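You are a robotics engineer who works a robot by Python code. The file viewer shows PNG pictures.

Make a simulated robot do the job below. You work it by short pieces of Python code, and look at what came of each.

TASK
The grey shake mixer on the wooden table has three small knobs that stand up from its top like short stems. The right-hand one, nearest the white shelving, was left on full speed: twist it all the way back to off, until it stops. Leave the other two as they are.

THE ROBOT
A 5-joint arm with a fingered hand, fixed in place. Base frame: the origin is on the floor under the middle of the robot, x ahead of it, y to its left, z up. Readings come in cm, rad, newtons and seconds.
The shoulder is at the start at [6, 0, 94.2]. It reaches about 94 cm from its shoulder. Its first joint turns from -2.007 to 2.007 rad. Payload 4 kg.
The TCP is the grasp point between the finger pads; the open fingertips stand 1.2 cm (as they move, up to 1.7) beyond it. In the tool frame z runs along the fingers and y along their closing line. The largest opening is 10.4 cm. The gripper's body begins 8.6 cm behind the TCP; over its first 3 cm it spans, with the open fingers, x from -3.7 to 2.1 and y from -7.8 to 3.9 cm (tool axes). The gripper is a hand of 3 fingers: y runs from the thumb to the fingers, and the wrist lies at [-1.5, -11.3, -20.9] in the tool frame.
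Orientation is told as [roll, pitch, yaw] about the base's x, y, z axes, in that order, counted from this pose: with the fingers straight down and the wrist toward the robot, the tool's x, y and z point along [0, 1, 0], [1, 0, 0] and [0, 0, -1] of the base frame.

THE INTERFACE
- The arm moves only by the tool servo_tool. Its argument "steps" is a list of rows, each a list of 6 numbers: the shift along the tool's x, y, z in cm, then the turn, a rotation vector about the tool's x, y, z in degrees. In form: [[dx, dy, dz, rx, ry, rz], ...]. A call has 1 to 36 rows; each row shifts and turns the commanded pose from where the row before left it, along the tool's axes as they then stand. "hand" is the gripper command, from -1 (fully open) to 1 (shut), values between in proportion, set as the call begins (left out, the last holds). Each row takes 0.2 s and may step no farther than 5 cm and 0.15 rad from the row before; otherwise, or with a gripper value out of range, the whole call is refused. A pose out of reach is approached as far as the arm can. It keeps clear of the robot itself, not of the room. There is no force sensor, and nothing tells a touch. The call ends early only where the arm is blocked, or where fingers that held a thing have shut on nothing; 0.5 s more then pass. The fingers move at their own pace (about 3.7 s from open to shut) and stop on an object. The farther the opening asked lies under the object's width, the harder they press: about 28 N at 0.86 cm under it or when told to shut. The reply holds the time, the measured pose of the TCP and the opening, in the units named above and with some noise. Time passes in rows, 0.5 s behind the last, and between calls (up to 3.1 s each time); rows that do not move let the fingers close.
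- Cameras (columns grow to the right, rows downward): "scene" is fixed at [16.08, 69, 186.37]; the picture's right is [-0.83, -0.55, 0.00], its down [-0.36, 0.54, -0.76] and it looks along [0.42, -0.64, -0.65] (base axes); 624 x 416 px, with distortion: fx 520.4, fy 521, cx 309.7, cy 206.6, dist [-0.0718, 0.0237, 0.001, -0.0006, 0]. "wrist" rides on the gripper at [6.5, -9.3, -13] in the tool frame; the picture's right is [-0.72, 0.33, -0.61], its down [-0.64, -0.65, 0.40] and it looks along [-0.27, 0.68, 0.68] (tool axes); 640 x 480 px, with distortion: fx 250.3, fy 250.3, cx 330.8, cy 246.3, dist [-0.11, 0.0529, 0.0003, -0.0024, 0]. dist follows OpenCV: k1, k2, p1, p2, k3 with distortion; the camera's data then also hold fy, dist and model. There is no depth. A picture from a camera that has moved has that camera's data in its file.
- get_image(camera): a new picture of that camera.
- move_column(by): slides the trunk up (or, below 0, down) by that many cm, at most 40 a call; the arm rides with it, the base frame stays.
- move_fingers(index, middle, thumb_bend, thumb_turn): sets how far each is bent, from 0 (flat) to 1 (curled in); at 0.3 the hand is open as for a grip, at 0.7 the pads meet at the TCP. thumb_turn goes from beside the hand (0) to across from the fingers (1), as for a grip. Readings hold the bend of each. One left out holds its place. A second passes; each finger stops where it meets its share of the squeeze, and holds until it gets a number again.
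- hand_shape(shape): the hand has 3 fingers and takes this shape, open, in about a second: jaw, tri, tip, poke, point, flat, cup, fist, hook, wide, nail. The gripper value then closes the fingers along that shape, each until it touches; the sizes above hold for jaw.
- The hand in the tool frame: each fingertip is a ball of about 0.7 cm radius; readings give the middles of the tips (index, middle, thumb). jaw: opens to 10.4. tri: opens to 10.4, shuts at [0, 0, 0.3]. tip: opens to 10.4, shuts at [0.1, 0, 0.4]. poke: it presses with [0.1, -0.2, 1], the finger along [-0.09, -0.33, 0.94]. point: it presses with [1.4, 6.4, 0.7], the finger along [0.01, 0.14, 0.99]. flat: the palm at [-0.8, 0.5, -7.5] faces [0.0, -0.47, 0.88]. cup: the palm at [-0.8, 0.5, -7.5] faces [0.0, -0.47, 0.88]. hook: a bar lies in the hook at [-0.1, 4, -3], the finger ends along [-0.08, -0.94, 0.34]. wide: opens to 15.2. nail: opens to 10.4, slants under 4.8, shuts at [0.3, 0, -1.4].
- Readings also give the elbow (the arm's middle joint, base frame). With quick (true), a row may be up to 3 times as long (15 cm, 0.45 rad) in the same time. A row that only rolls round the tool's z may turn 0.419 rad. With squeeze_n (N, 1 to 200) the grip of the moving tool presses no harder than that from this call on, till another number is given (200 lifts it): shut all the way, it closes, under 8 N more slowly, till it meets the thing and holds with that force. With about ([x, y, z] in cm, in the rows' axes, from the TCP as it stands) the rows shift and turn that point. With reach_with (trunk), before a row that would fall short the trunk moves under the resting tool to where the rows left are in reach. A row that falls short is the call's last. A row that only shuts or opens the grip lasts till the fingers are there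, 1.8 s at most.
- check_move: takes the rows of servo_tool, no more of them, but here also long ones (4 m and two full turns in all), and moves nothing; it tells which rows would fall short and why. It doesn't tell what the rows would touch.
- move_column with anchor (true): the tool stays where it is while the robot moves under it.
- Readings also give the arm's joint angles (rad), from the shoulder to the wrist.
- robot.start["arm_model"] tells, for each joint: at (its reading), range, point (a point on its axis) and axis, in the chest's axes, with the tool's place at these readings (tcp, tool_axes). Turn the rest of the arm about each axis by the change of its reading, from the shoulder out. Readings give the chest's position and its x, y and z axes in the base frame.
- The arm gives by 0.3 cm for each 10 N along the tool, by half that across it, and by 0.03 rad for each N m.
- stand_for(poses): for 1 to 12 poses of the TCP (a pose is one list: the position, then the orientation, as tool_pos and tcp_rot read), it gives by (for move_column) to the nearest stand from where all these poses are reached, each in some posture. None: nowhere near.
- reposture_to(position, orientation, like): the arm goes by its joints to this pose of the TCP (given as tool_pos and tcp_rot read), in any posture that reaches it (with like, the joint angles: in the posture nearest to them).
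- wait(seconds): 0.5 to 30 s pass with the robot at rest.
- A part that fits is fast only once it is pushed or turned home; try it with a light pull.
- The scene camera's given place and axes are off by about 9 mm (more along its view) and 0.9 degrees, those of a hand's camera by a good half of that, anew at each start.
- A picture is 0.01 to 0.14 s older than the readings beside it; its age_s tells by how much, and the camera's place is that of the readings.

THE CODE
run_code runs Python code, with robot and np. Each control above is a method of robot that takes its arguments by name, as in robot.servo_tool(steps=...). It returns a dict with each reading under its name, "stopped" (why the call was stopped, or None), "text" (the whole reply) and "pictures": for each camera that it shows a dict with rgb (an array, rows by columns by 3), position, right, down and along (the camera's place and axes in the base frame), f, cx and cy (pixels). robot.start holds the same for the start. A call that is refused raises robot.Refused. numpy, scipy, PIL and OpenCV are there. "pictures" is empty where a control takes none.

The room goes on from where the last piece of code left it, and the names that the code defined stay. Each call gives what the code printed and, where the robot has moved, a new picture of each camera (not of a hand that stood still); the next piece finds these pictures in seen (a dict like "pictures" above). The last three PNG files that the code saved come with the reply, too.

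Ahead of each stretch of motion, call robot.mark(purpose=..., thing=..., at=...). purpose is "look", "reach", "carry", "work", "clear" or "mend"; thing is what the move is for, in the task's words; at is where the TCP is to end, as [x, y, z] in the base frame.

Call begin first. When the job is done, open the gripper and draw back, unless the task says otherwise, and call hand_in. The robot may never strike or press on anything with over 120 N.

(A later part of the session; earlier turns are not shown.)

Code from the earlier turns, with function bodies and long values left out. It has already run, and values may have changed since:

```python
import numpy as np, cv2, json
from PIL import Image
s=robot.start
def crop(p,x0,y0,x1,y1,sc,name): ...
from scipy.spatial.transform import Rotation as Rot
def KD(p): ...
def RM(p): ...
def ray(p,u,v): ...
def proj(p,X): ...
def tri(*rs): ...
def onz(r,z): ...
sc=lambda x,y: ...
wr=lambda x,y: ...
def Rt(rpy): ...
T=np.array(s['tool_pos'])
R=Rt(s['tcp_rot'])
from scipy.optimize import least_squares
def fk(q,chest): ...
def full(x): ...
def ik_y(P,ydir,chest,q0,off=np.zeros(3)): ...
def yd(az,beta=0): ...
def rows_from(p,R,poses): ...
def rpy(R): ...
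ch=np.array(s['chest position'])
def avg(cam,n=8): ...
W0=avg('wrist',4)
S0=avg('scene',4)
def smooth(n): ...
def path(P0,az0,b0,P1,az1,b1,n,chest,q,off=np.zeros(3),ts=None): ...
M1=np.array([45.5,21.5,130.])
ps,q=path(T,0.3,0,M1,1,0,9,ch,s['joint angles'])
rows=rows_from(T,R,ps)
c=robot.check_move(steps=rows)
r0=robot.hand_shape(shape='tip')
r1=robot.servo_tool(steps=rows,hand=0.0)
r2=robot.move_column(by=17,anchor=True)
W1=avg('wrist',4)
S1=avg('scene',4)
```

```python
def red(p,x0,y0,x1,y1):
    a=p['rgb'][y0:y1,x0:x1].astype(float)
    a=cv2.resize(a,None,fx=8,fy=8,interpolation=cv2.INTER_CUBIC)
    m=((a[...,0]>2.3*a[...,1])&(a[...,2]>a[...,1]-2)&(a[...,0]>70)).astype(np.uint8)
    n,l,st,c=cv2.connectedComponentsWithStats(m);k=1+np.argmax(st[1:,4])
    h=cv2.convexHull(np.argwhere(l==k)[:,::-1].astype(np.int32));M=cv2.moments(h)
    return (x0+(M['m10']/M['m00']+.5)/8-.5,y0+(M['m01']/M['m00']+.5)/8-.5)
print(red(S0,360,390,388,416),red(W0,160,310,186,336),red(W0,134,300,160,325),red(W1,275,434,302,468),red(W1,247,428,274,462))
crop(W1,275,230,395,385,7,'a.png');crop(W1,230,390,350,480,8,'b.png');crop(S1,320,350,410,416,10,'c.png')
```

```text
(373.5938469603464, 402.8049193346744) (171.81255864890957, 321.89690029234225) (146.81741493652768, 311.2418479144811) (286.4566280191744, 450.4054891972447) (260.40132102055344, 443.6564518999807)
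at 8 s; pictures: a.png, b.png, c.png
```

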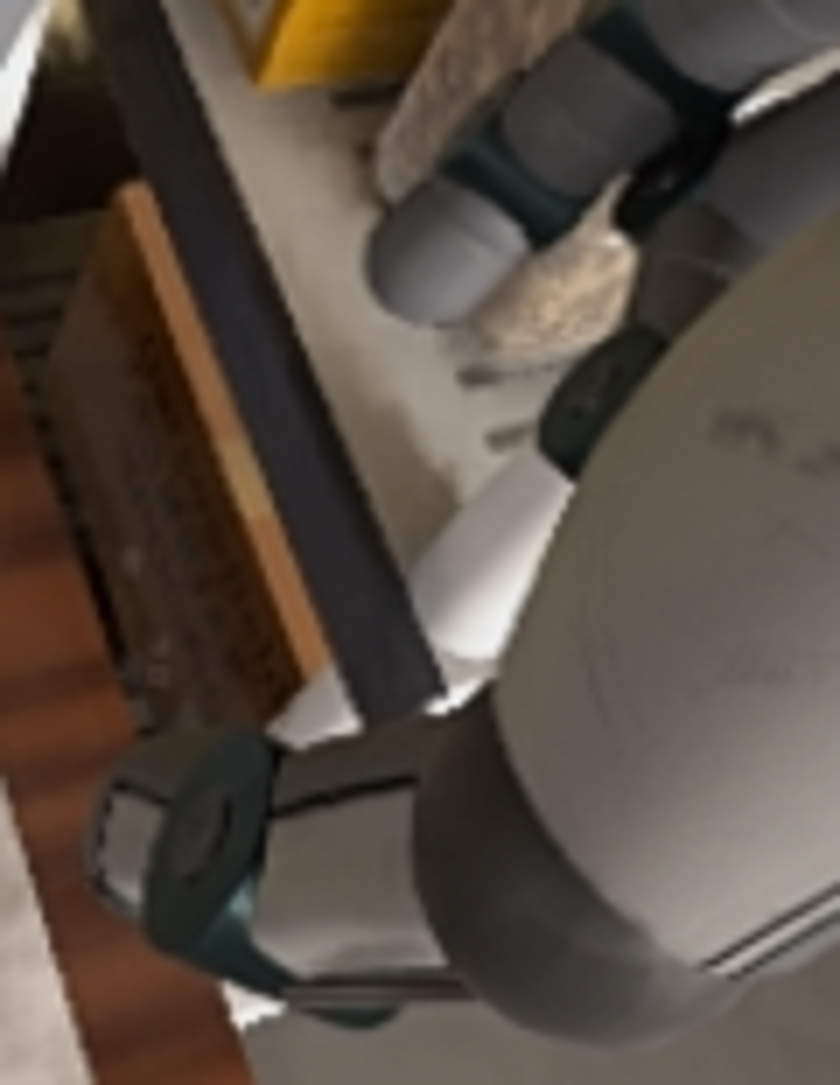

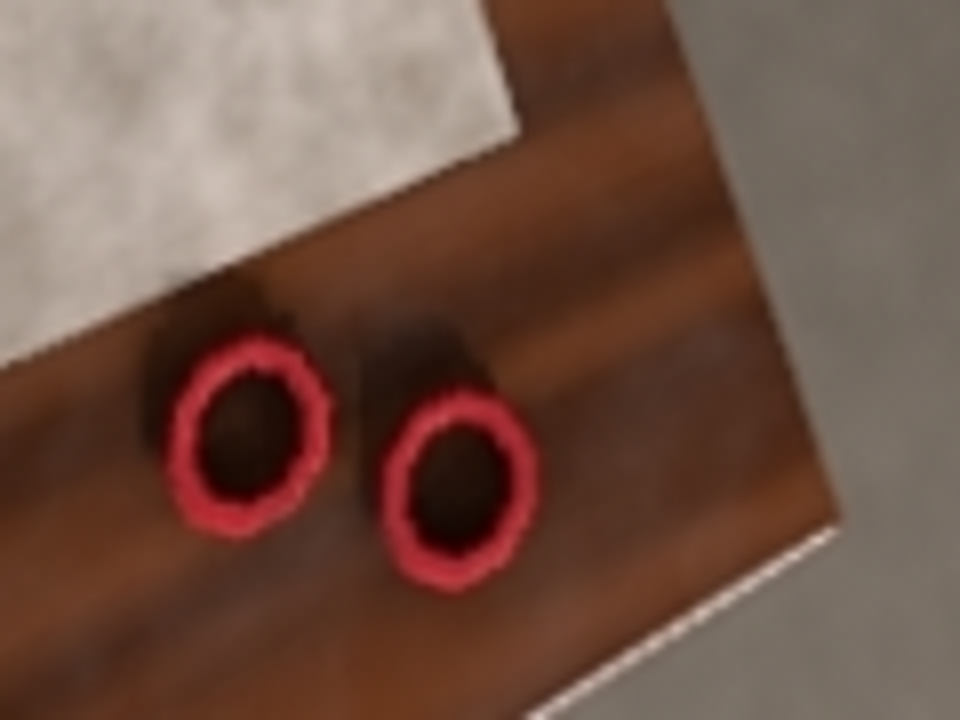

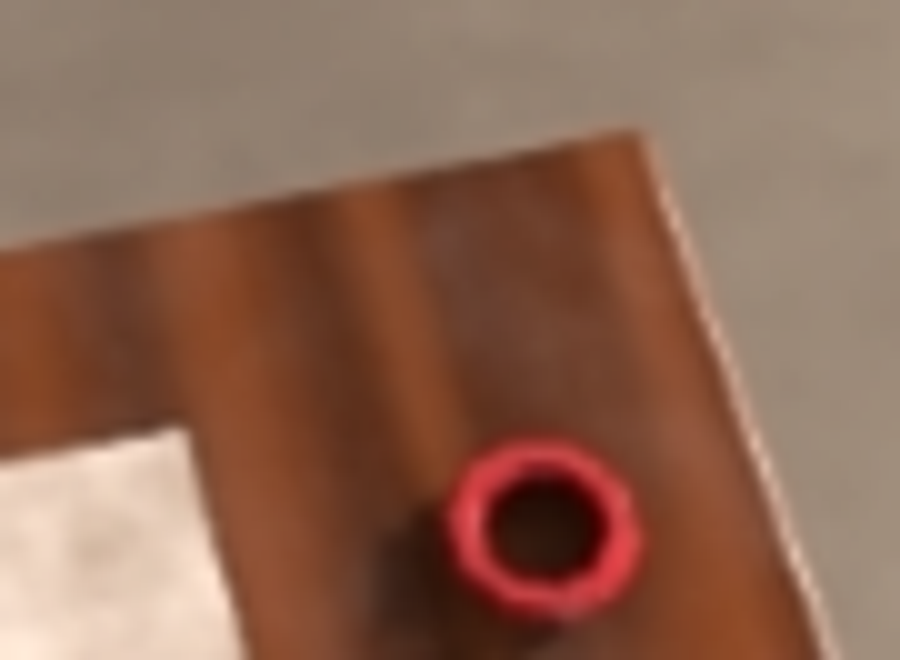

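```python
def px(x0,y0,k,x,y): return (x0+x/k-.5,y0+y/k-.5)
V={'S0':S0,'W0':W0,'W1':W1}
def tipsW(r): return np.array(r['tool_pos'])+np.array(r['fingertips'])@Rt(r['tcp_rot']).T
obs={
 'p1':{'S0':(219.6,317.6),'W0':(142.1,24.0),'W1':(231.6,195.25)},
 'p2':{'S0':(175.7,364.2),'W1':(159.9,157.3)},
 'ringA':{'S0':px(320,350,10,545,528),'W0':(172.2,322.2),'W1':px(230,390,8,459,490)},
 'ringB':{'W0':(147.2,311.5),'W1':px(230,390,8,249,437)},
 'tc':{'S0':px(320,350,10,641,128),'W0':(217,335.5),'W1':px(230,390,8,843,523)},
 'cloth':{'S0':px(320,350,10,188,428),'W0':(187.5,291),'W1':px(230,390,8,520,132)},
}
t0=tipsW(s);t1=tipsW(r2)
known=[('S0',t0[0],(417.1,188.1),1),('S0',t0[2],(488.1,210.1),1),('S0',t1[0],(306.7,252.8),.6),('S0',t1[2],(344.3,269.7),.6),
 ('W0',t0[0],(339.5,240.75),1.5),('W0',t0[1],(355.25,252.5),1),('W1',t1[0],px(275,230,7,430,260),.7),('W0',t0[2],(280.75,392),3)]
def corr(p,d):
    o=dict(p);M=RM(p);U,_,Vt=np.linalg.svd(M);M=U@Vt
    o['position']=np.array(p['position'])+M.T@d[:3]
    M2=Rot.from_rotvec(d[3:6]).as_matrix()@M
    o['right'],o['down'],o['along']=M2;return o
def BA():
    names=list(obs);wn=[k for k in V if k[0]=='W']
    X0=np.array([tri(*[ray(V[c],*uv) for c,uv in obs[n].items()])[0] for n in names])
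    nb=12+6*len(wn)
    def cams(x):
        C={'S0':corr(V['S0'],x[:6])}
        for i,k in enumerate(wn): C[k]=corr(V[k],x[6:12]+x[12+6*i:18+6*i])
        return C
    def f(x):
        C=cams(x);X=x[nb:].reshape(-1,3)
        r=[x[:3]/[.5,.5,.9],x[3:6]/.01,x[6:9]/.33,x[9:12]/.006,x[12:nb]/np.tile([.03]*3+[.0012]*3,len(wn))]
        for n,P in zip(names,X):
            for c,uv in obs[n].items(): r.append((proj(C[c],P)[0]-uv)/.5)
        for c,P,uv,sg in known: r.append((proj(C[c],P)[0]-uv)/sg)
        return np.concatenate(r)
    r=least_squares(f,np.r_[np.zeros(nb),X0.ravel()],x_scale='jac')
    sd=np.sqrt(np.diag(np.linalg.inv(r.jac.T@r.jac)))
    print('cost',r.cost,'cam',r.x[:12]);print(r.fun[nb:])
    for i,n in enumerate(names): print(n,r.x[nb+3*i:nb+3*i+3],sd[nb+3*i:nb+3*i+3])
    return r.x[:6],r.x[6:12],cams(r.x),dict(zip(names,r.x[nb:].reshape(-1,3)))
dS,dW,C,L=BA()
z=L['p1'][2]
def ang(p,a,b,z):
    A=onz(ray(p,*a),z);B=onz(ray(p,*b),z);return A,B,np.degrees(np.arctan2(*(B-A)[1::-1]))
print(ang(C['W1'],px(205,175,20,480,360),px(205,175,20,605,470),z))
print(ang(C['W1'],px(40,90,5,585,349),px(40,90,5,622,329),z))
print(ang(C['W1'],px(40,90,5,186,172),px(40,90,5,236,163),z))
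print(ang(C['W0'],px(110,0,16,465,320),px(110,0,16,580,465),z))
print('cap mid',tri(ray(C['W1'],*px(205,175,20,455,412)),ray(C['W0'],*px(110,0,16,435,362)),ray(C['S0'],*px(195,305,20,435,360))))
```

```text
cost 9.952900076089707 cam [ 0.05  -0.041 -0.543 -0.013  0.007 -0.016  0.19  -0.276  0.123  0.004
  0.004 -0.004]
[ 0.27   0.541  0.021 -0.133  0.378 -0.176 -0.141 -0.189 -0.119  0.154
  0.275 -0.078 -0.228  0.177  0.084 -0.377 -0.386  0.083  0.377 -0.129
 -0.144 -0.297  0.218  0.262 -0.49   0.002 -0.631  0.003  0.523 -0.363
 -0.337  0.961  1.6    0.781  0.289 -0.023 -0.317  0.715 -0.471 -1.244
  0.581 -0.223 -0.325  0.859 -0.385 -0.542  0.88  -0.445]
p1 [ 55.891  35.429 123.473] [0.156 0.104 0.195]
p2 [ 55.726  45.157 123.516] [0.167 0.137 0.209]
ringA [39.797  9.084 75.327] [0.256 0.236 0.551]
ringB [38.74  15.073 75.653] [0.26  0.217 0.724]
tc [43.045 -1.956 75.028] [0.279 0.296 0.619]
cloth [48.261 11.306 75.158] [0.285 0.231 0.566]
(array([ 56.014,  35.959, 123.473]), array([ 55.721,  34.913, 123.473]), np.float64(-105.65658493569568))
(array([ 55.252,  45.174, 123.473]), array([ 56.369,  45.203, 123.473]), np.float64(1.4940638139757434))
(array([ 54.285,  54.28 , 123.473]), array([ 55.229,  54.201, 123.473]), np.float64(-4.834921151498989))
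(array([ 56.042,  35.978, 123.473]), array([ 55.721,  34.842, 123.473]), np.float64(-105.7649584626018))
cap mid (array([ 56.026,  36.146, 122.989]), [0.04, 0.04, 0.03])
at 8 s; pictures: none, as the robot has not moved
```

```python
OFF=np.array([-0.03,0,0.37])
KC=np.array([56.06,36.15,123.0])
ch=np.array(r2['chest position'])
cur=(np.array(r2['tool_pos']),Rt(r2['tcp_rot']))
print(fk(r2['joint angles'],ch),cur,ps[-1])
Pn=cur[0]+cur[1]@OFF
PRE=KC+np.array([0,-1.1,2.0])
ps,q=path(Pn,0.8,0,PRE,1,0,8,ch,r2['joint angles'],OFF)
rows=rows_from(*cur,ps)
c=robot.check_move(steps=rows);print(c['text'])
if 'every row is in reach' in c['text']:
    r3=robot.servo_tool(steps=rows);print(r3['text'],ps[-1][0],rpy(ps[-1][1]))
    W2=avg('wrist',4);S2=avg('scene',4)
    crop(W2,240,240,380,380,7,'a.png');crop(S2,175,265,265,345,12,'b.png');crop(W2,0,160,320,400,4,'c.png')
```

```text
(array([ 45.495,  21.521, 129.88 ]), array([[-0.013,  1.   , -0.006],
       [ 0.943,  0.015,  0.333],
       [ 0.333, -0.001, -0.943]])) (array([ 45.6 ,  21.59, 130.01]), array([[-0.012,  1.   , -0.005],
       [ 0.943,  0.013,  0.333],
       [ 0.333, -0.001, -0.943]])) (array([ 45.5,  21.5, 130. ]), array([[-0.016,  1.   , -0.006],
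       [ 0.943,  0.017,  0.332],
       [ 0.332, -0.   , -0.943]]))
every row is in reach
fingertips at the last pose, as now bent (base frame): [[59.4, 35.2, 124.9], [55.7, 32.0, 129.1], [52.7, 35.0, 125.0]]
clock: 9.5
tool_pos: [56.11, 35.08, 125.13]
tcp_rot: [0.459, 0.004, 0.018]
finger_gap: 5.05
shape: tip
bend: [0.5, 0.93, 0.53, 1.0]
fingertips: [[-0.09, 3.33, 0.44], [-0.92, -0.42, -4.78], [-0.04, -3.39, 0.29]]
joint angles: [-0.555, 0.195, 0.0, 1.436, 0.0, 0.738, 0.693]
elbow: [14.72, 5.37, 141.73]
joints allow a turn about the tool's z of: [0.0, 0.0]
trunk travel left (down, up): [-60.4, 38.6]
chest position: [-0.1, -0.07, 109.06]
chest axes: [[1.0, 0.0, 0.0], [0.0, 1.0, -0.0002], [0.0, 0.0002, 1.0]] [ 56.062  34.911 125.344] [ 0.464 -0.     0.017]
at 10 s; pictures: scene, wrist, a.png, b.png, c.png
```

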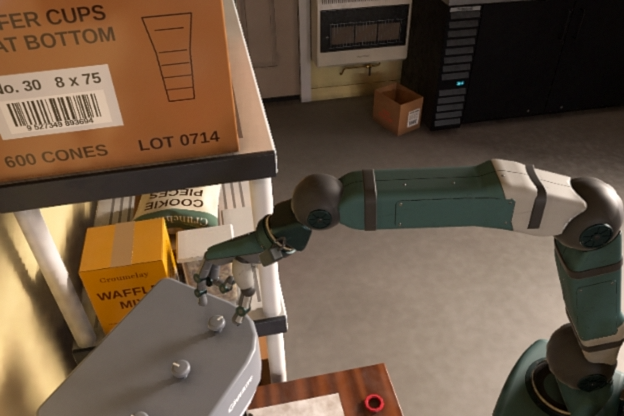

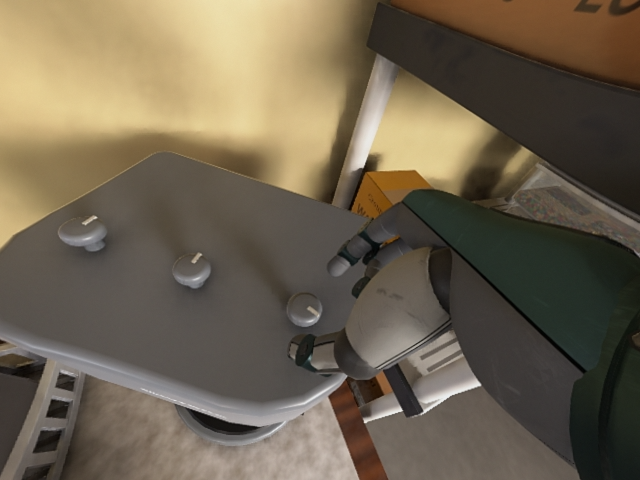

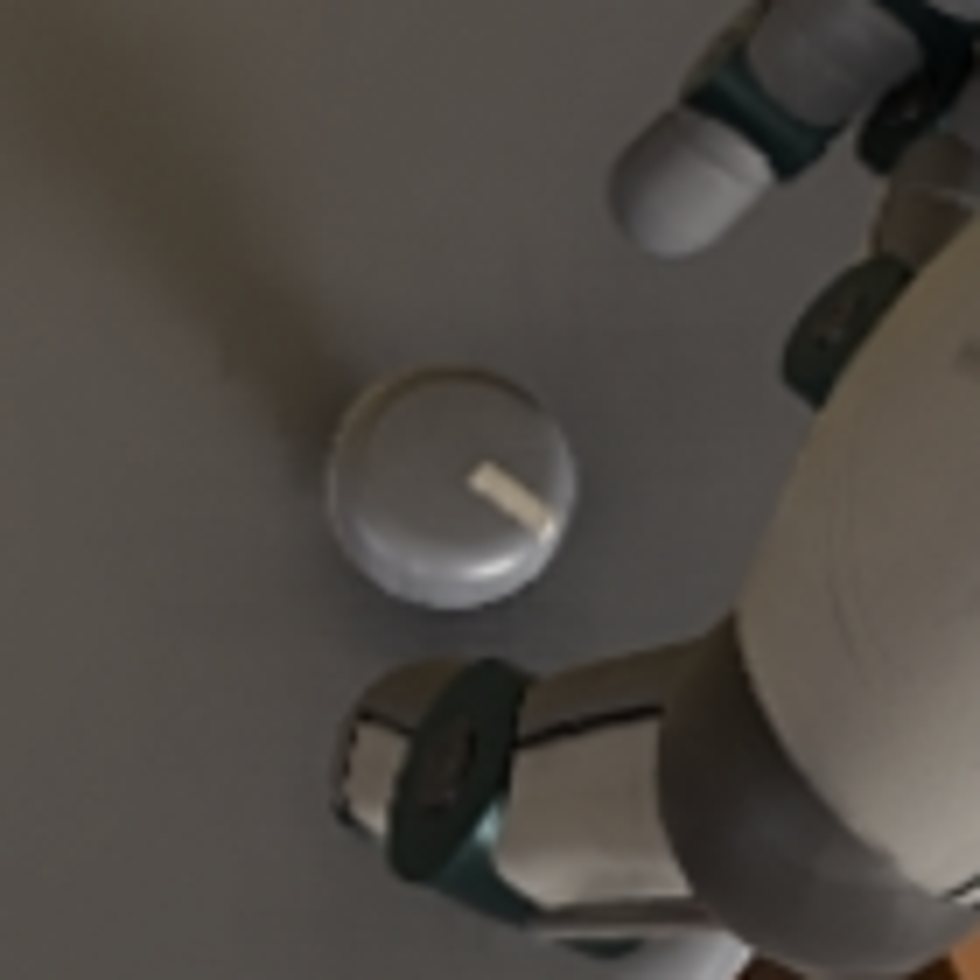

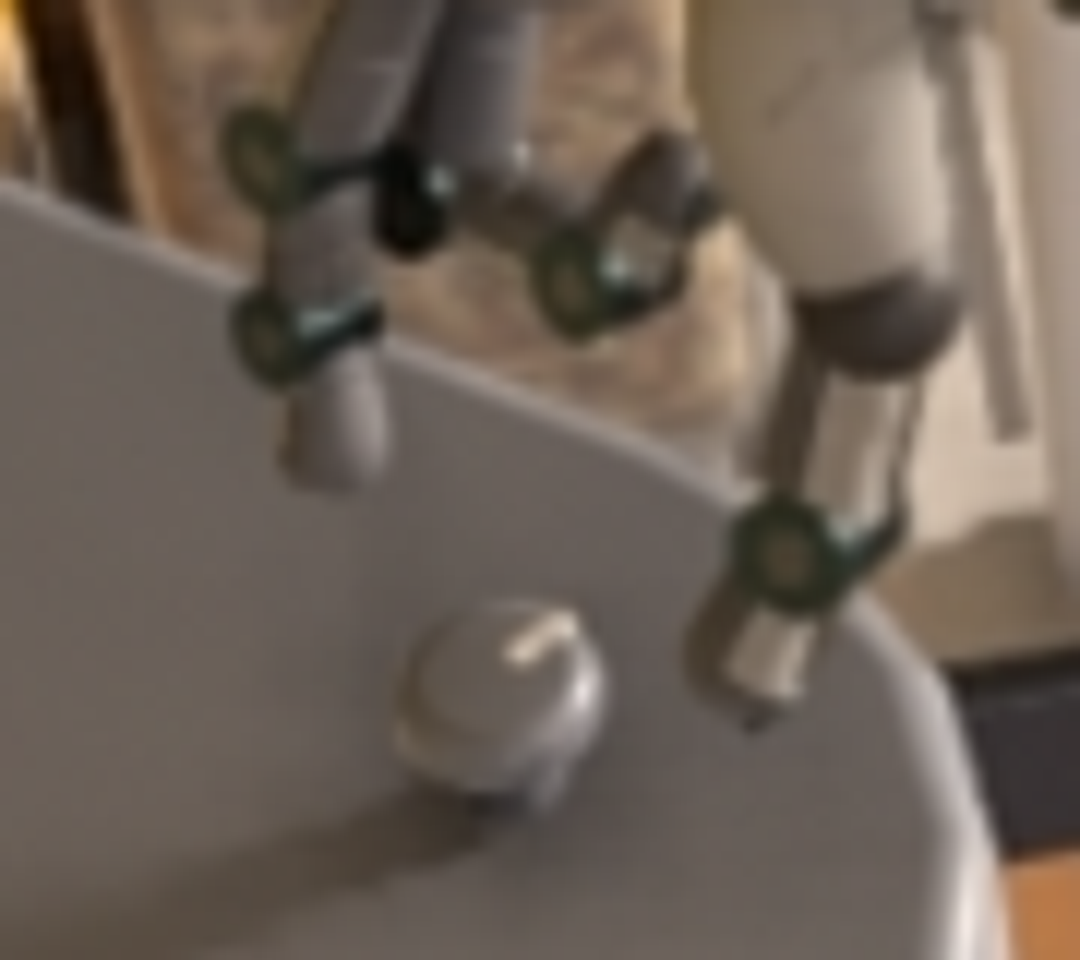

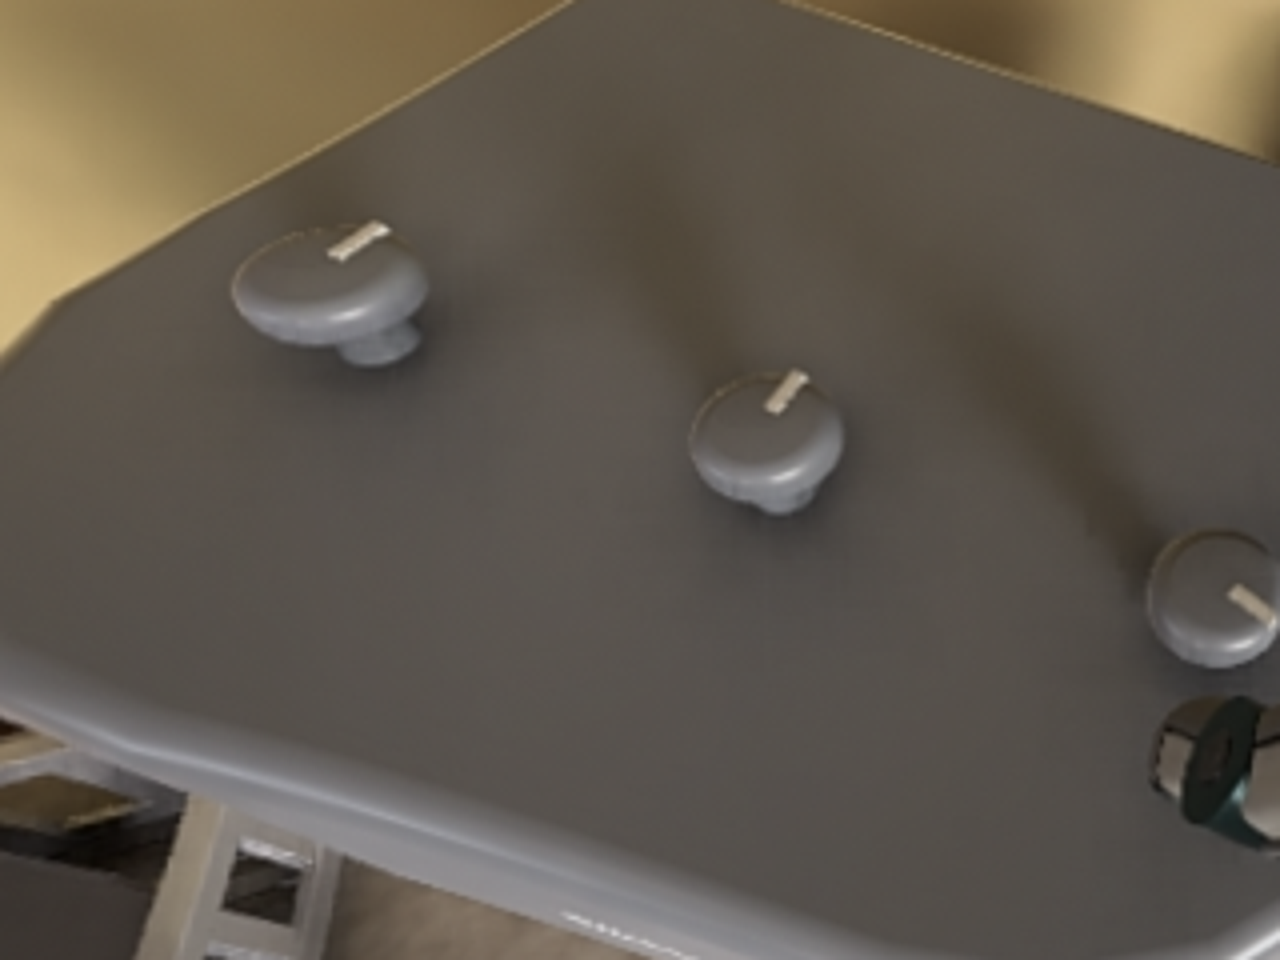

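```python
V['W2']=W2
obs['p1']['W2']=px(240,240,7,514,500)
obs['p2']['W2']=px(0,160,4,787,392)
obs['p3']={'W2':px(0,160,4,359,241),'W1':px(40,90,5,210,168)}
obs['cap']={'W2':px(240,240,7,453,486),'W1':px(205,175,20,455,412),'W0':px(110,0,16,435,362),'S0':px(195,305,20,435,360)}
t3=tipsW(r3)
known+= [('S0',t3[0],px(175,265,12,334,440),.4),('S0',t3[2],px(175,265,12,745,660),.5)]
dS,dW,C,L=BA()
z=L['p1'][2]
print(ang(C['W2'],px(240,240,7,477,472),px(240,240,7,551,528),z))
print(ang(C['W2'],px(0,160,4,772,410),px(0,160,4,801,374),z))
print(ang(C['W2'],px(0,160,4,334,256),px(0,160,4,384,226),z))
print(ang(C['W2'],(170,152),(350,211),z-2.3))
d=np.linalg.norm(L['cap']-C['W2']['position']);print('diam',d*np.linalg.norm(ray(C['W2'],*px(240,240,7,328,486))[1]-ray(C['W2'],*px(240,240,7,578,486))[1]))
def circ(c,r,z): t=np.linspace(0,2*np.pi,50);return np.c_[c[0]+r*np.cos(t),c[1]+r*np.sin(t),np.full(50,z)]
def over(p,x0,y0,x1,y1,k,curves,name):
    im=cv2.resize(p['rgb'][y0:y1,x0:x1],None,fx=k,fy=k,interpolation=cv2.INTER_CUBIC)
    for cu in curves:
        uv=((proj(p,cu)-[x0,y0]+.5)*k).astype(np.int32);cv2.polylines(im,[uv],False,(255,0,0),1)
    Image.fromarray(im).save(name)
c0=L['cap']
cs=[circ(c0,1.35,c0[2]),circ(c0,.55,c0[2]-1.7)]
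over(C['W0'],110,0,170,55,14,cs,'a.png');over(C['W1'],205,175,255,220,16,cs,'b.png')
```

```text
cost 14.194497539898462 cam [-0.088 -0.    -0.7   -0.013  0.006 -0.012  0.207 -0.364  0.228  0.007
  0.005 -0.002]
[-0.098  0.812 -0.314 -0.379  0.406  0.287  0.47  -0.072  0.044 -0.263
 -0.272  0.588  0.006 -0.359  0.307 -0.165 -0.175  0.285 -0.071 -0.465
 -0.36   0.077  0.352 -0.12  -0.057 -0.345  0.347  0.271 -0.665 -0.04
 -0.564 -0.028  0.575 -0.306 -0.441  0.869 -0.293 -0.146  0.339  0.21
 -0.028 -0.366 -0.418 -0.01   0.273  0.103  0.682  0.132  1.751  1.088
  0.221  0.5   -0.013  0.256 -0.343 -1.538  0.624 -0.106 -0.224  1.109
 -0.311 -0.489  0.621  0.025 -0.202  0.735 -0.798 -0.857]
p1 [ 55.97   35.449 123.232] [0.1   0.057 0.137]
p2 [ 55.754  45.183 123.286] [0.102 0.071 0.148]
ringA [39.664  8.919 75.185] [0.222 0.207 0.483]
ringB [38.593 14.914 75.614] [0.222 0.188 0.678]
tc [42.925 -2.129 74.922] [0.248 0.267 0.564]
cloth [48.147 11.149 74.954] [0.248 0.202 0.495]
p3 [ 54.59   53.971 123.437] [0.169 0.319 0.288]
cap [ 56.05   36.133 122.792] [0.1   0.058 0.139]
(array([ 56.072,  35.936, 123.232]), array([ 55.848,  34.996, 123.232]), np.float64(-103.40921055647819))
(array([ 55.301,  45.16 , 123.232]), array([ 56.242,  45.27 , 123.232]), np.float64(6.6640724754961305))
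(array([ 54.201,  54.172, 123.232]), array([ 55.18 ,  54.224, 123.232]), np.float64(3.082784202789537))
(array([ 68.13 ,  59.965, 120.932]), array([ 71.1  ,  36.7  , 120.932]), np.float64(-82.7245263178012))
diam 2.6272895829444134
at 10 s; pictures: a.png, b.png
```

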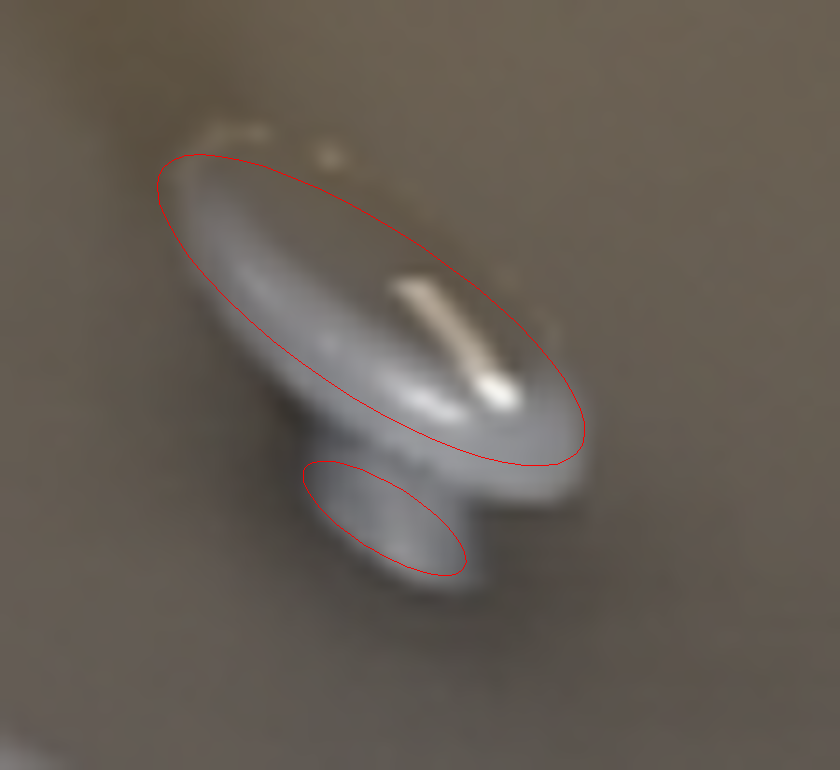

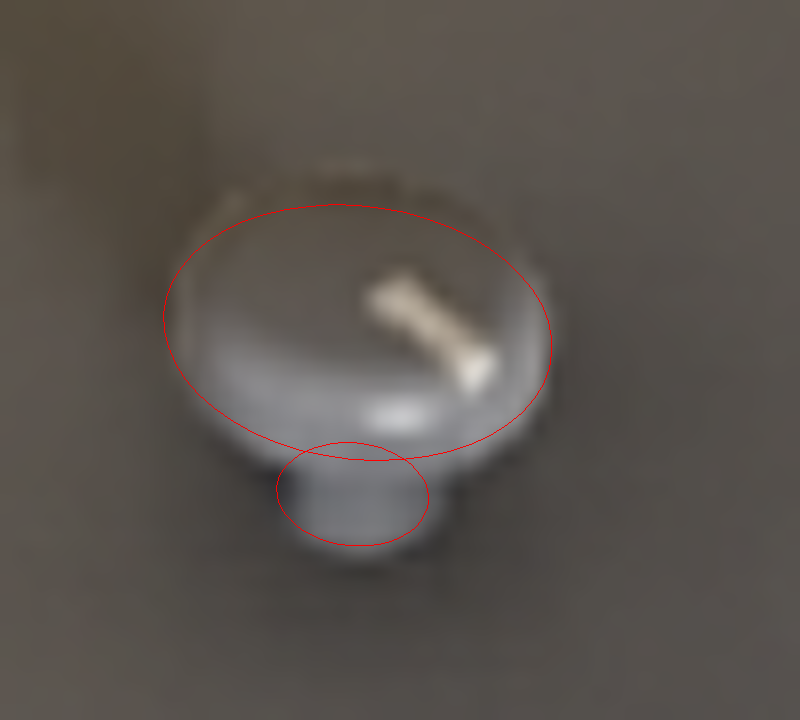

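```python
KC=np.array([56.05,36.13,122.75])
def now(r): 
    p,R=np.array(r['tool_pos']),Rt(r['tcp_rot']);y=R[:,1]
    return p,R,p+R@OFF,np.degrees(np.arctan2(y[1],y[0])),np.degrees(-np.arcsin(y[2]))
p,Rn,Pn,az,be=now(r3)
ps,q=path(Pn,az,be,KC,2,0,4,ch,r3['joint angles'],OFF)
rows=rows_from(p,Rn,ps)
r4=robot.servo_tool(steps=rows,hand=0.25);print(r4['text'],now(r4)[2:])
W3=avg('wrist',3);S3=avg('scene',3)
crop(W3,260,240,400,380,7,'a.png');crop(S3,175,275,265,355,12,'b.png')
print(proj(corr(W3,dW),L['p1']),proj(corr(W3,dW),tipsW(r4)))
```

```text
clock: 10.8
tool_pos: [55.99, 35.77, 123.32]
tcp_rot: [0.468, -0.005, 0.03]
finger_gap: 3.8
shape: tip
bend: [0.55, 0.93, 0.55, 1.0]
fingertips: [[-0.01, 2.6, 0.36], [-0.94, -0.41, -4.76], [0.02, -2.57, 0.29]]
joint angles: [-0.565, 0.201, 0.0, 1.484, 0.0, 0.674, 0.695]
elbow: [14.6, 5.66, 141.68]
joints allow a turn about the tool's z of: [0.0, 0.0]
trunk travel left (down, up): [-60.4, 38.6]
chest position: [-0.1, -0.08, 109.06]
chest axes: [[1.0, 0.0, 0.0], [0.0, 1.0, -0.0001], [0.0, 0.0001, 1.0]] (array([ 55.988,  35.91 , 122.976]), np.float64(1.7188733853924698), np.float64(-0.2864788975654116))
[[328.144 303.744]] [[333.513 274.135]
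 [386.731 294.598]
 [306.481 335.408]]
at 11 s; pictures: scene, wrist, a.png, b.png
```

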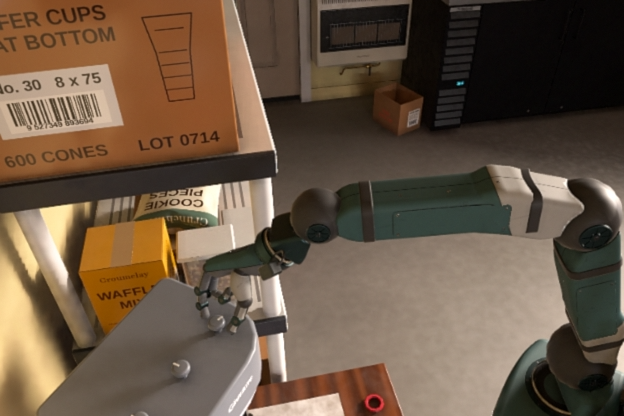

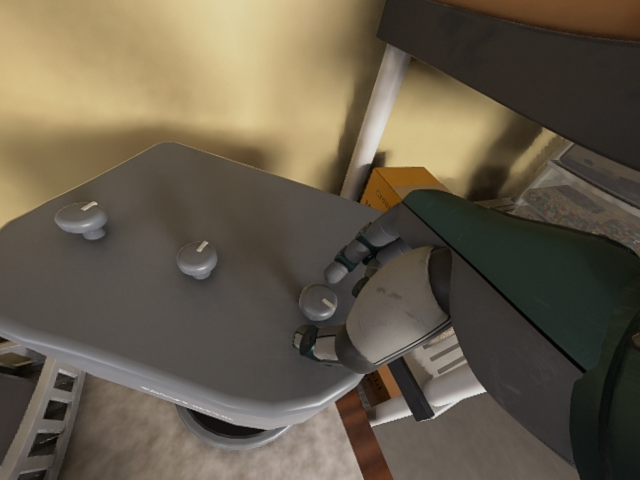

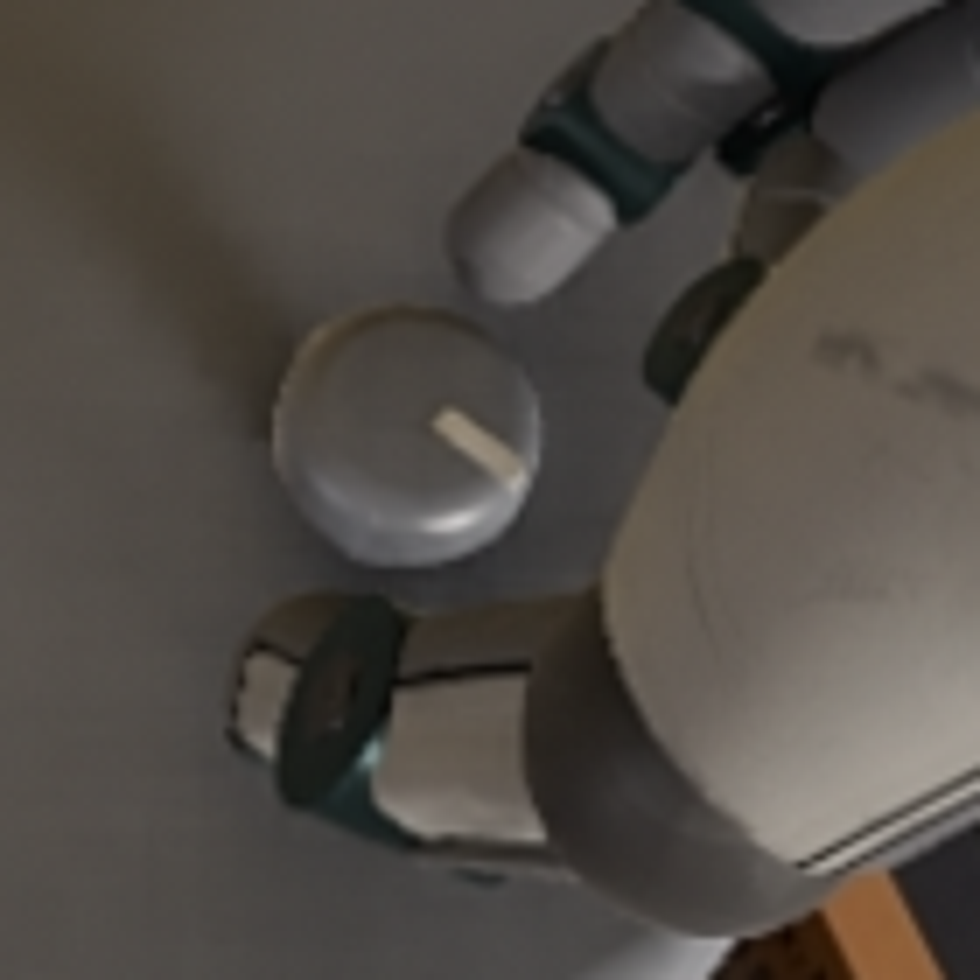

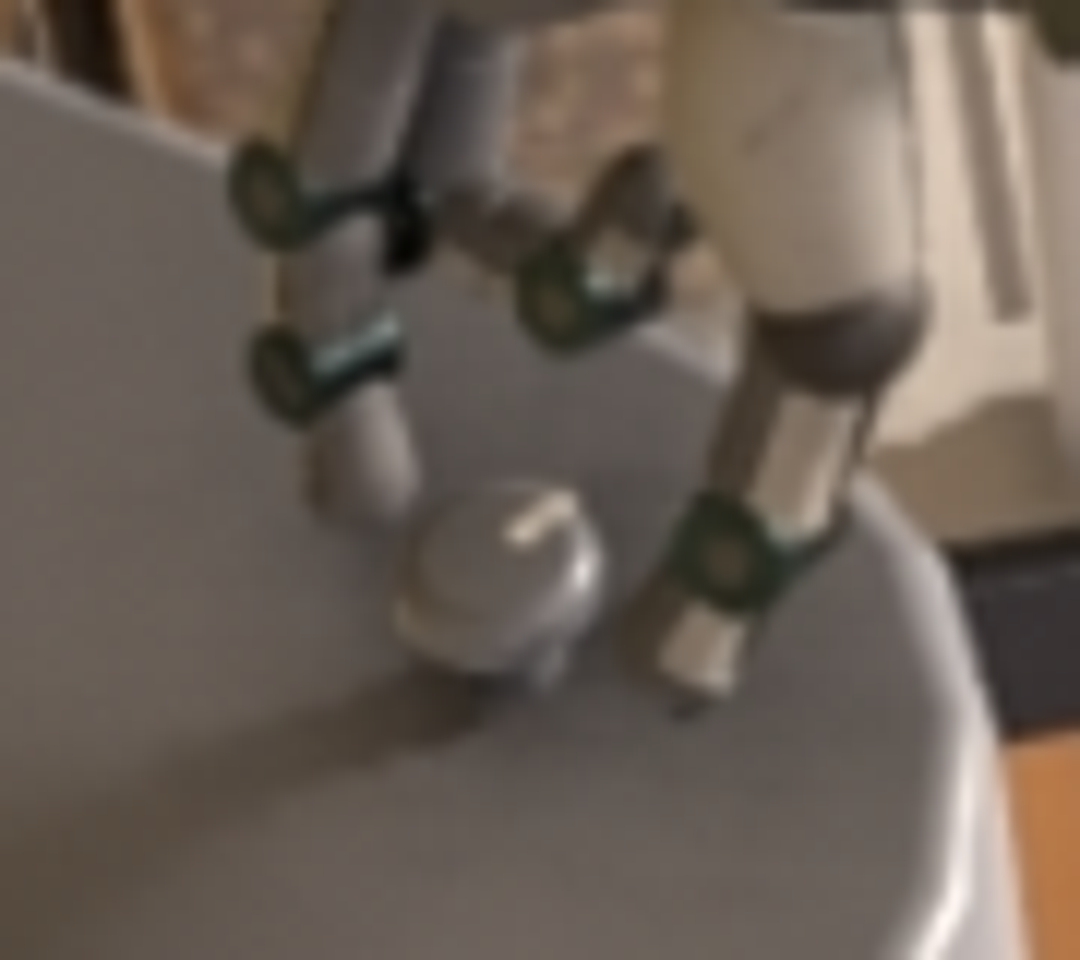

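```python
def integ(p,R,rows):
    for w in rows:
        p=p+R@np.array(w[:3]);R=R@Rot.from_rotvec(np.radians(w[3:])).as_matrix()
    return p,R
qq,_=ik_y(PRE,yd(1),ch,q,OFF)
CMD=integ(*fk(qq,ch),rows);print(CMD[0],rpy(CMD[1]))
OFF=np.array([0,0,0.33])
def cnow():
    p,R=CMD;y=R[:,1];return p+R@OFF,np.degrees(np.arctan2(y[1],y[0])),np.degrees(-np.arcsin(y[2]))
def go(ps,extra=0,**kw):
    global CMD
    rows=rows_from(*CMD,ps)+[[0.]*6]*extra
    r=robot.servo_tool(steps=rows,**kw);CMD=ps[-1]
    print(r['text'].split('elbow')[0],r['stopped'],now(r)[2:],[l for l in r['text'].split('\n') if 'reach' in l or 'block' in l]);return r
ps,q=path(*cnow(),KC,2,0,1,ch,q,OFF)
r5=go(ps,extra=5,hand=1,squeeze_n=10)
W4=avg('wrist',2);crop(W4,260,240,400,380,7,'c.png')
if 2.2<r5['finger_gap']<2.9 and np.linalg.norm(now(r5)[2]-KC)<0.25:
    robot.mark(purpose="work",thing="right-hand knob of the shake mixer",at=[56.05,36.13,123.05])
    ps,q=path(*cnow(),KC,67,0,17,ch,q,OFF)
    r6=go(ps)
    W5=avg('wrist',3);S5=avg('scene',3)
    crop(W5,260,240,400,380,7,'a.png');crop(S5,175,275,265,355,12,'b.png')
```

```text
[ 56.016  35.834 123.313] [ 0.466 -0.004  0.034]
clock: 12.5
tool_pos: [56.01, 36.14, 122.96]
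tcp_rot: [0.46, 0.003, 0.035]
finger_gap: 2.51
shape: tip
bend: [0.61, 0.97, 0.61, 1.0]
fingertips: [[0.07, 1.85, 0.33], [-0.94, -0.32, -5.32], [0.0, -1.71, 0.2]]
joint angles: [-0.569, 0.211, 0.0, 1.477, 0.0, 0.681, 0.691]
 None (array([ 56.004,  36.286, 122.664]), np.float64(2.0053522829578814), np.float64(0.17188733853924693)) []
clock: 16.4
tool_pos: [55.82, 36.21, 123.09]
tcp_rot: [-0.451, 0.005, 1.17]
finger_gap: 2.17
shape: tip
bend: [0.61, 1.0, 0.63, 1.0]
fingertips: [[0.13, 1.8, 0.4], [-0.9, -0.26, -5.88], [0.09, -1.71, 0.34]]
joint angles: [-0.644, 0.262, 0.0, 1.368, 0.0, 0.745, -0.681]
 None (array([ 55.952,  36.153, 122.793]), np.float64(67.0360620303063), np.float64(0.28647889756540973)) []
at 16 s; pictures: scene, wrist, c.png, a.png, b.png
```

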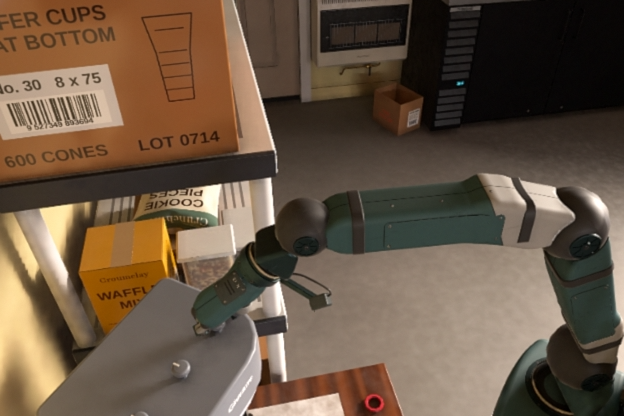

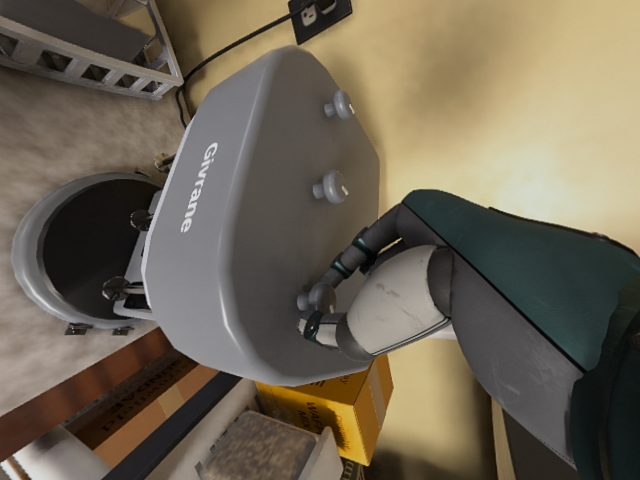

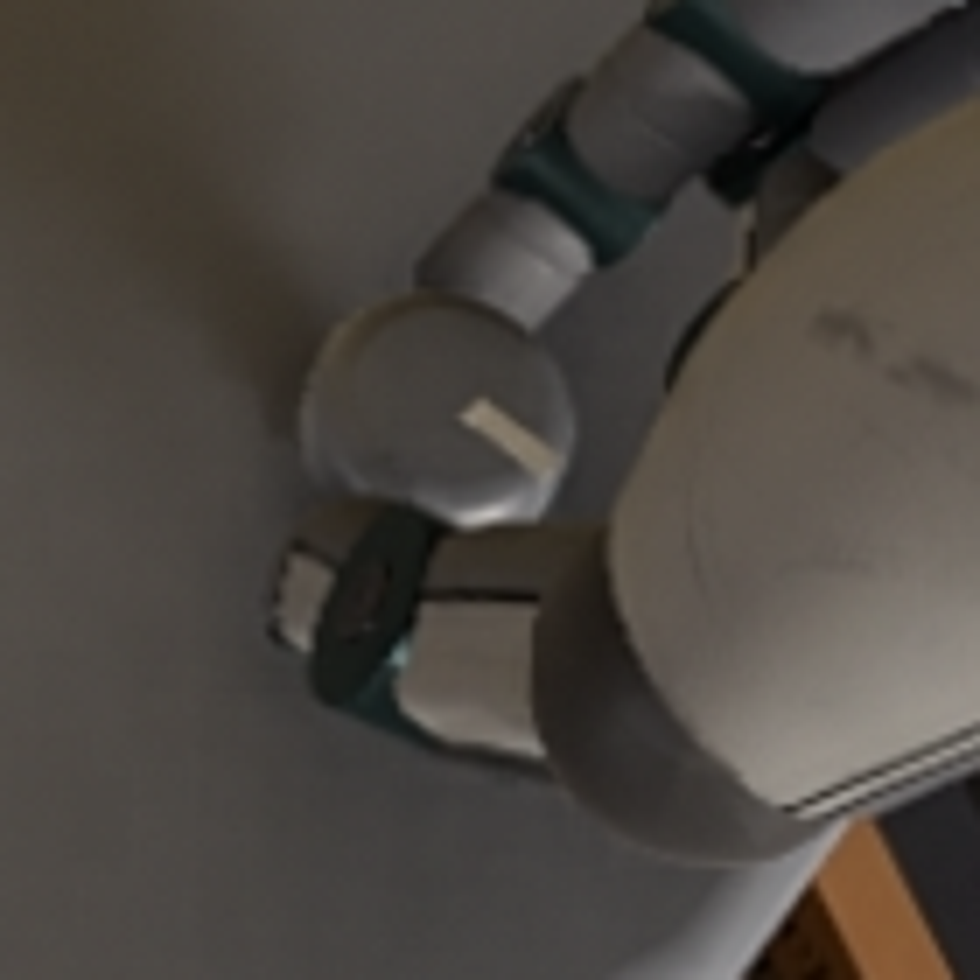

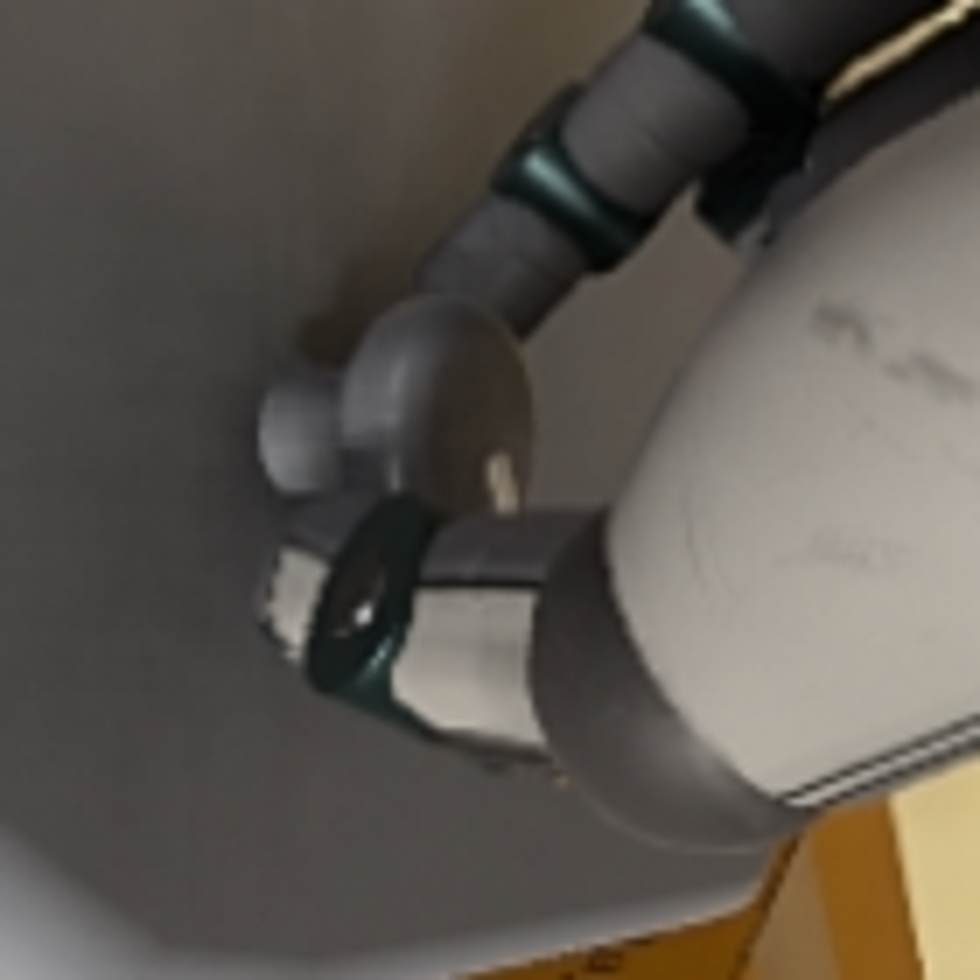

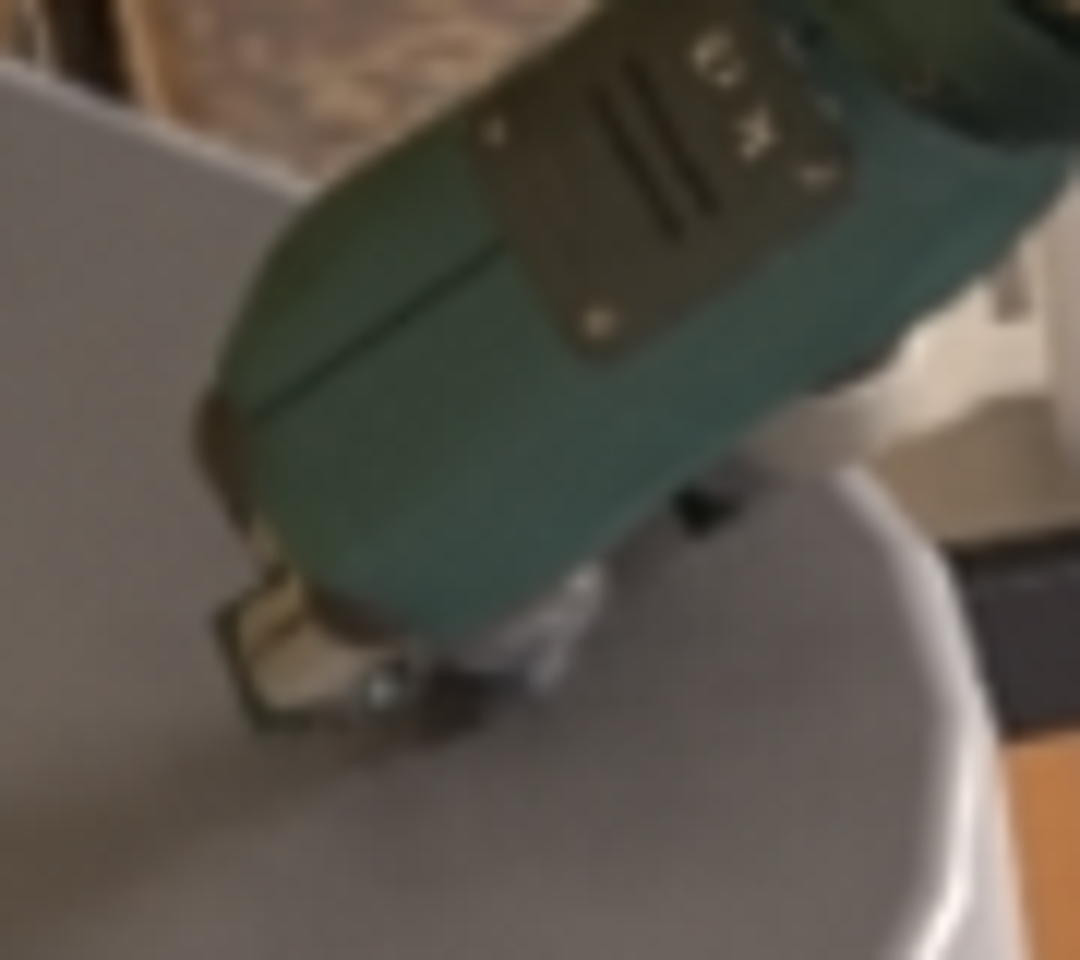

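```python
def topview(p,c,z,half=2.0,n=400):
    g=np.linspace(half,-half,n);X,Y=np.meshgrid(g,g,indexing='ij')
    uv=proj(p,np.c_[c[0]+X.ravel(),c[1]+Y.ravel(),np.full(n*n,z)]).reshape(n,n,2).astype(np.float32)
    return cv2.remap(p['rgb'],uv[...,0],uv[...,1],cv2.INTER_CUBIC)
K2=np.array([55.03,45.1])
def tops(ps,name):
    a=np.vstack([np.hstack([topview(p,c,123.23) for p in ps]) for c in (KC,K2)])
    Image.fromarray(np.clip(a*1.4,0,255).astype(np.uint8)).save(name)
c5=corr(W5,dW)
tops([C['W2'],corr(W4,dW),c5],'a.png')
print(ang(c5,px(260,240,7,497,456),px(260,240,7,507,510),123.23))
```

```text
(array([ 56.482,  35.874, 123.23 ]), array([ 56.831,  35.425, 123.23 ]), np.float64(-52.06240646475302))
at 16 s; pictures: a.png
```

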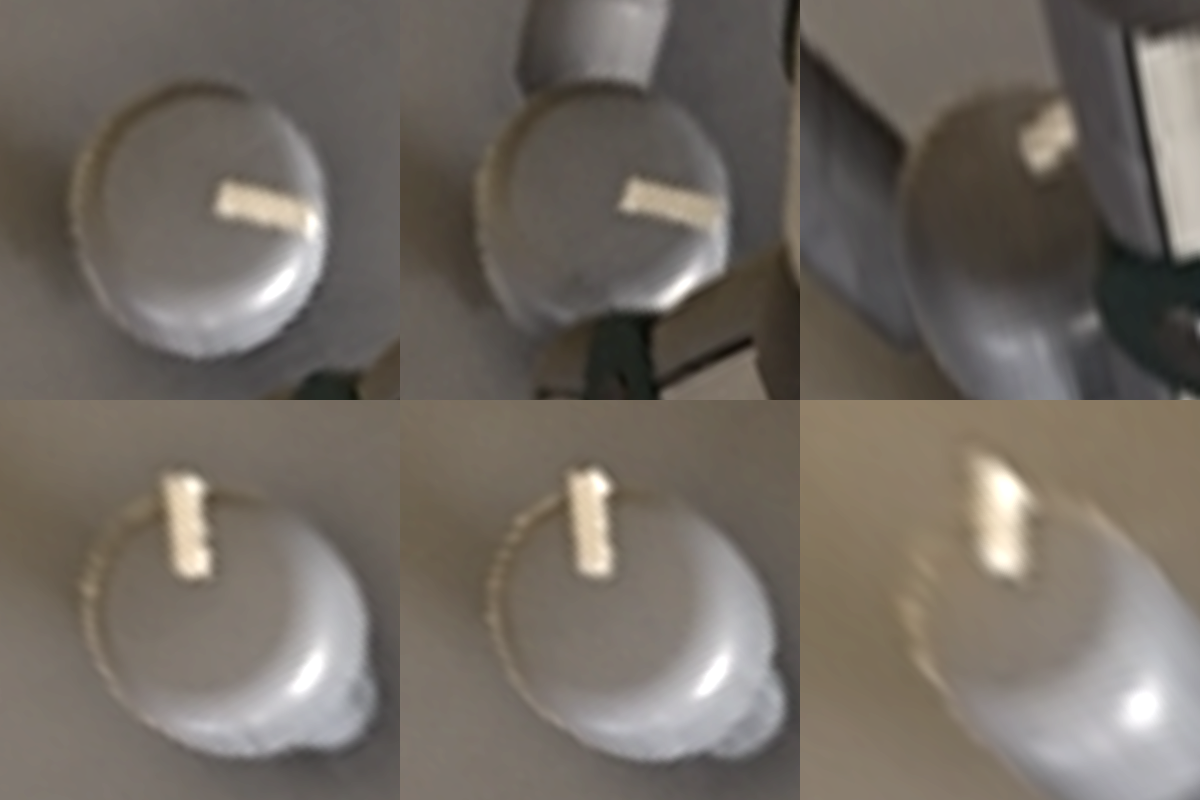

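```python
robot.mark(purpose="reach",thing="right-hand knob of the shake mixer",at=[56.05,36.0,123.1])
KC=np.array([56.08,36.08,122.8])
ps,q=path(*cnow(),KC+[0,-0.05,0.03],1,0,14,ch,q,OFF)
r7=go([CMD]*3+ps,hand=0.25)
W6=avg('wrist',3);S6=avg('scene',3)
c6=corr(W6,dW)
tops([C['W2'],c5,c6],'a.png');crop(W6,260,240,400,380,7,'b.png')
def pang(p,c):
    a=topview(p,c,123.23).astype(float)
    m=((a[...,0]>125)&(a[...,0]-a[...,2]>15)).astype(np.uint8)
    yy,xx=np.mgrid[:400,:400];m[(yy-200)**2+(xx-200)**2>140**2]=0
    n,l,st,ce=cv2.connectedComponentsWithStats(m);k=1+np.argmax(st[1:,4])
    P=-(np.argwhere(l==k)-199.5)/100;mu=P.mean(0);v=np.linalg.svd(P-mu,full_matrices=False)[2][0];v*=np.sign(v@mu)
    return round(np.degrees(np.arctan2(v[1],v[0])),1),round(np.degrees(np.arctan2(mu[1],mu[0])),1),len(P)
print(pang(C['W2'],KC),pang(c6,KC),pang(c6,K2))
```

```text
clock: 21.1
tool_pos: [55.94, 35.8, 123.06]
tcp_rot: [0.476, -0.004, 0.021]
finger_gap: 3.9
shape: tip
bend: [0.54, 0.93, 0.55, 1.0]
fingertips: [[0.08, 2.81, 0.44], [-0.96, -0.44, -4.79], [-0.03, -2.74, 0.36]]
joint angles: [-0.565, 0.199, 0.0, 1.494, 0.0, 0.665, 0.707]
 None (array([ 55.938,  35.951, 122.767]), np.float64(1.2032113697747289), np.float64(-0.22918311805232935)) []
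(np.float64(-102.5), np.float64(-100.4), 2528) (np.float64(-48.2), np.float64(-44.6), 2332) (np.float64(6.4), np.float64(2.1), 3258)
at 21 s; pictures: scene, wrist, a.png, b.png
```

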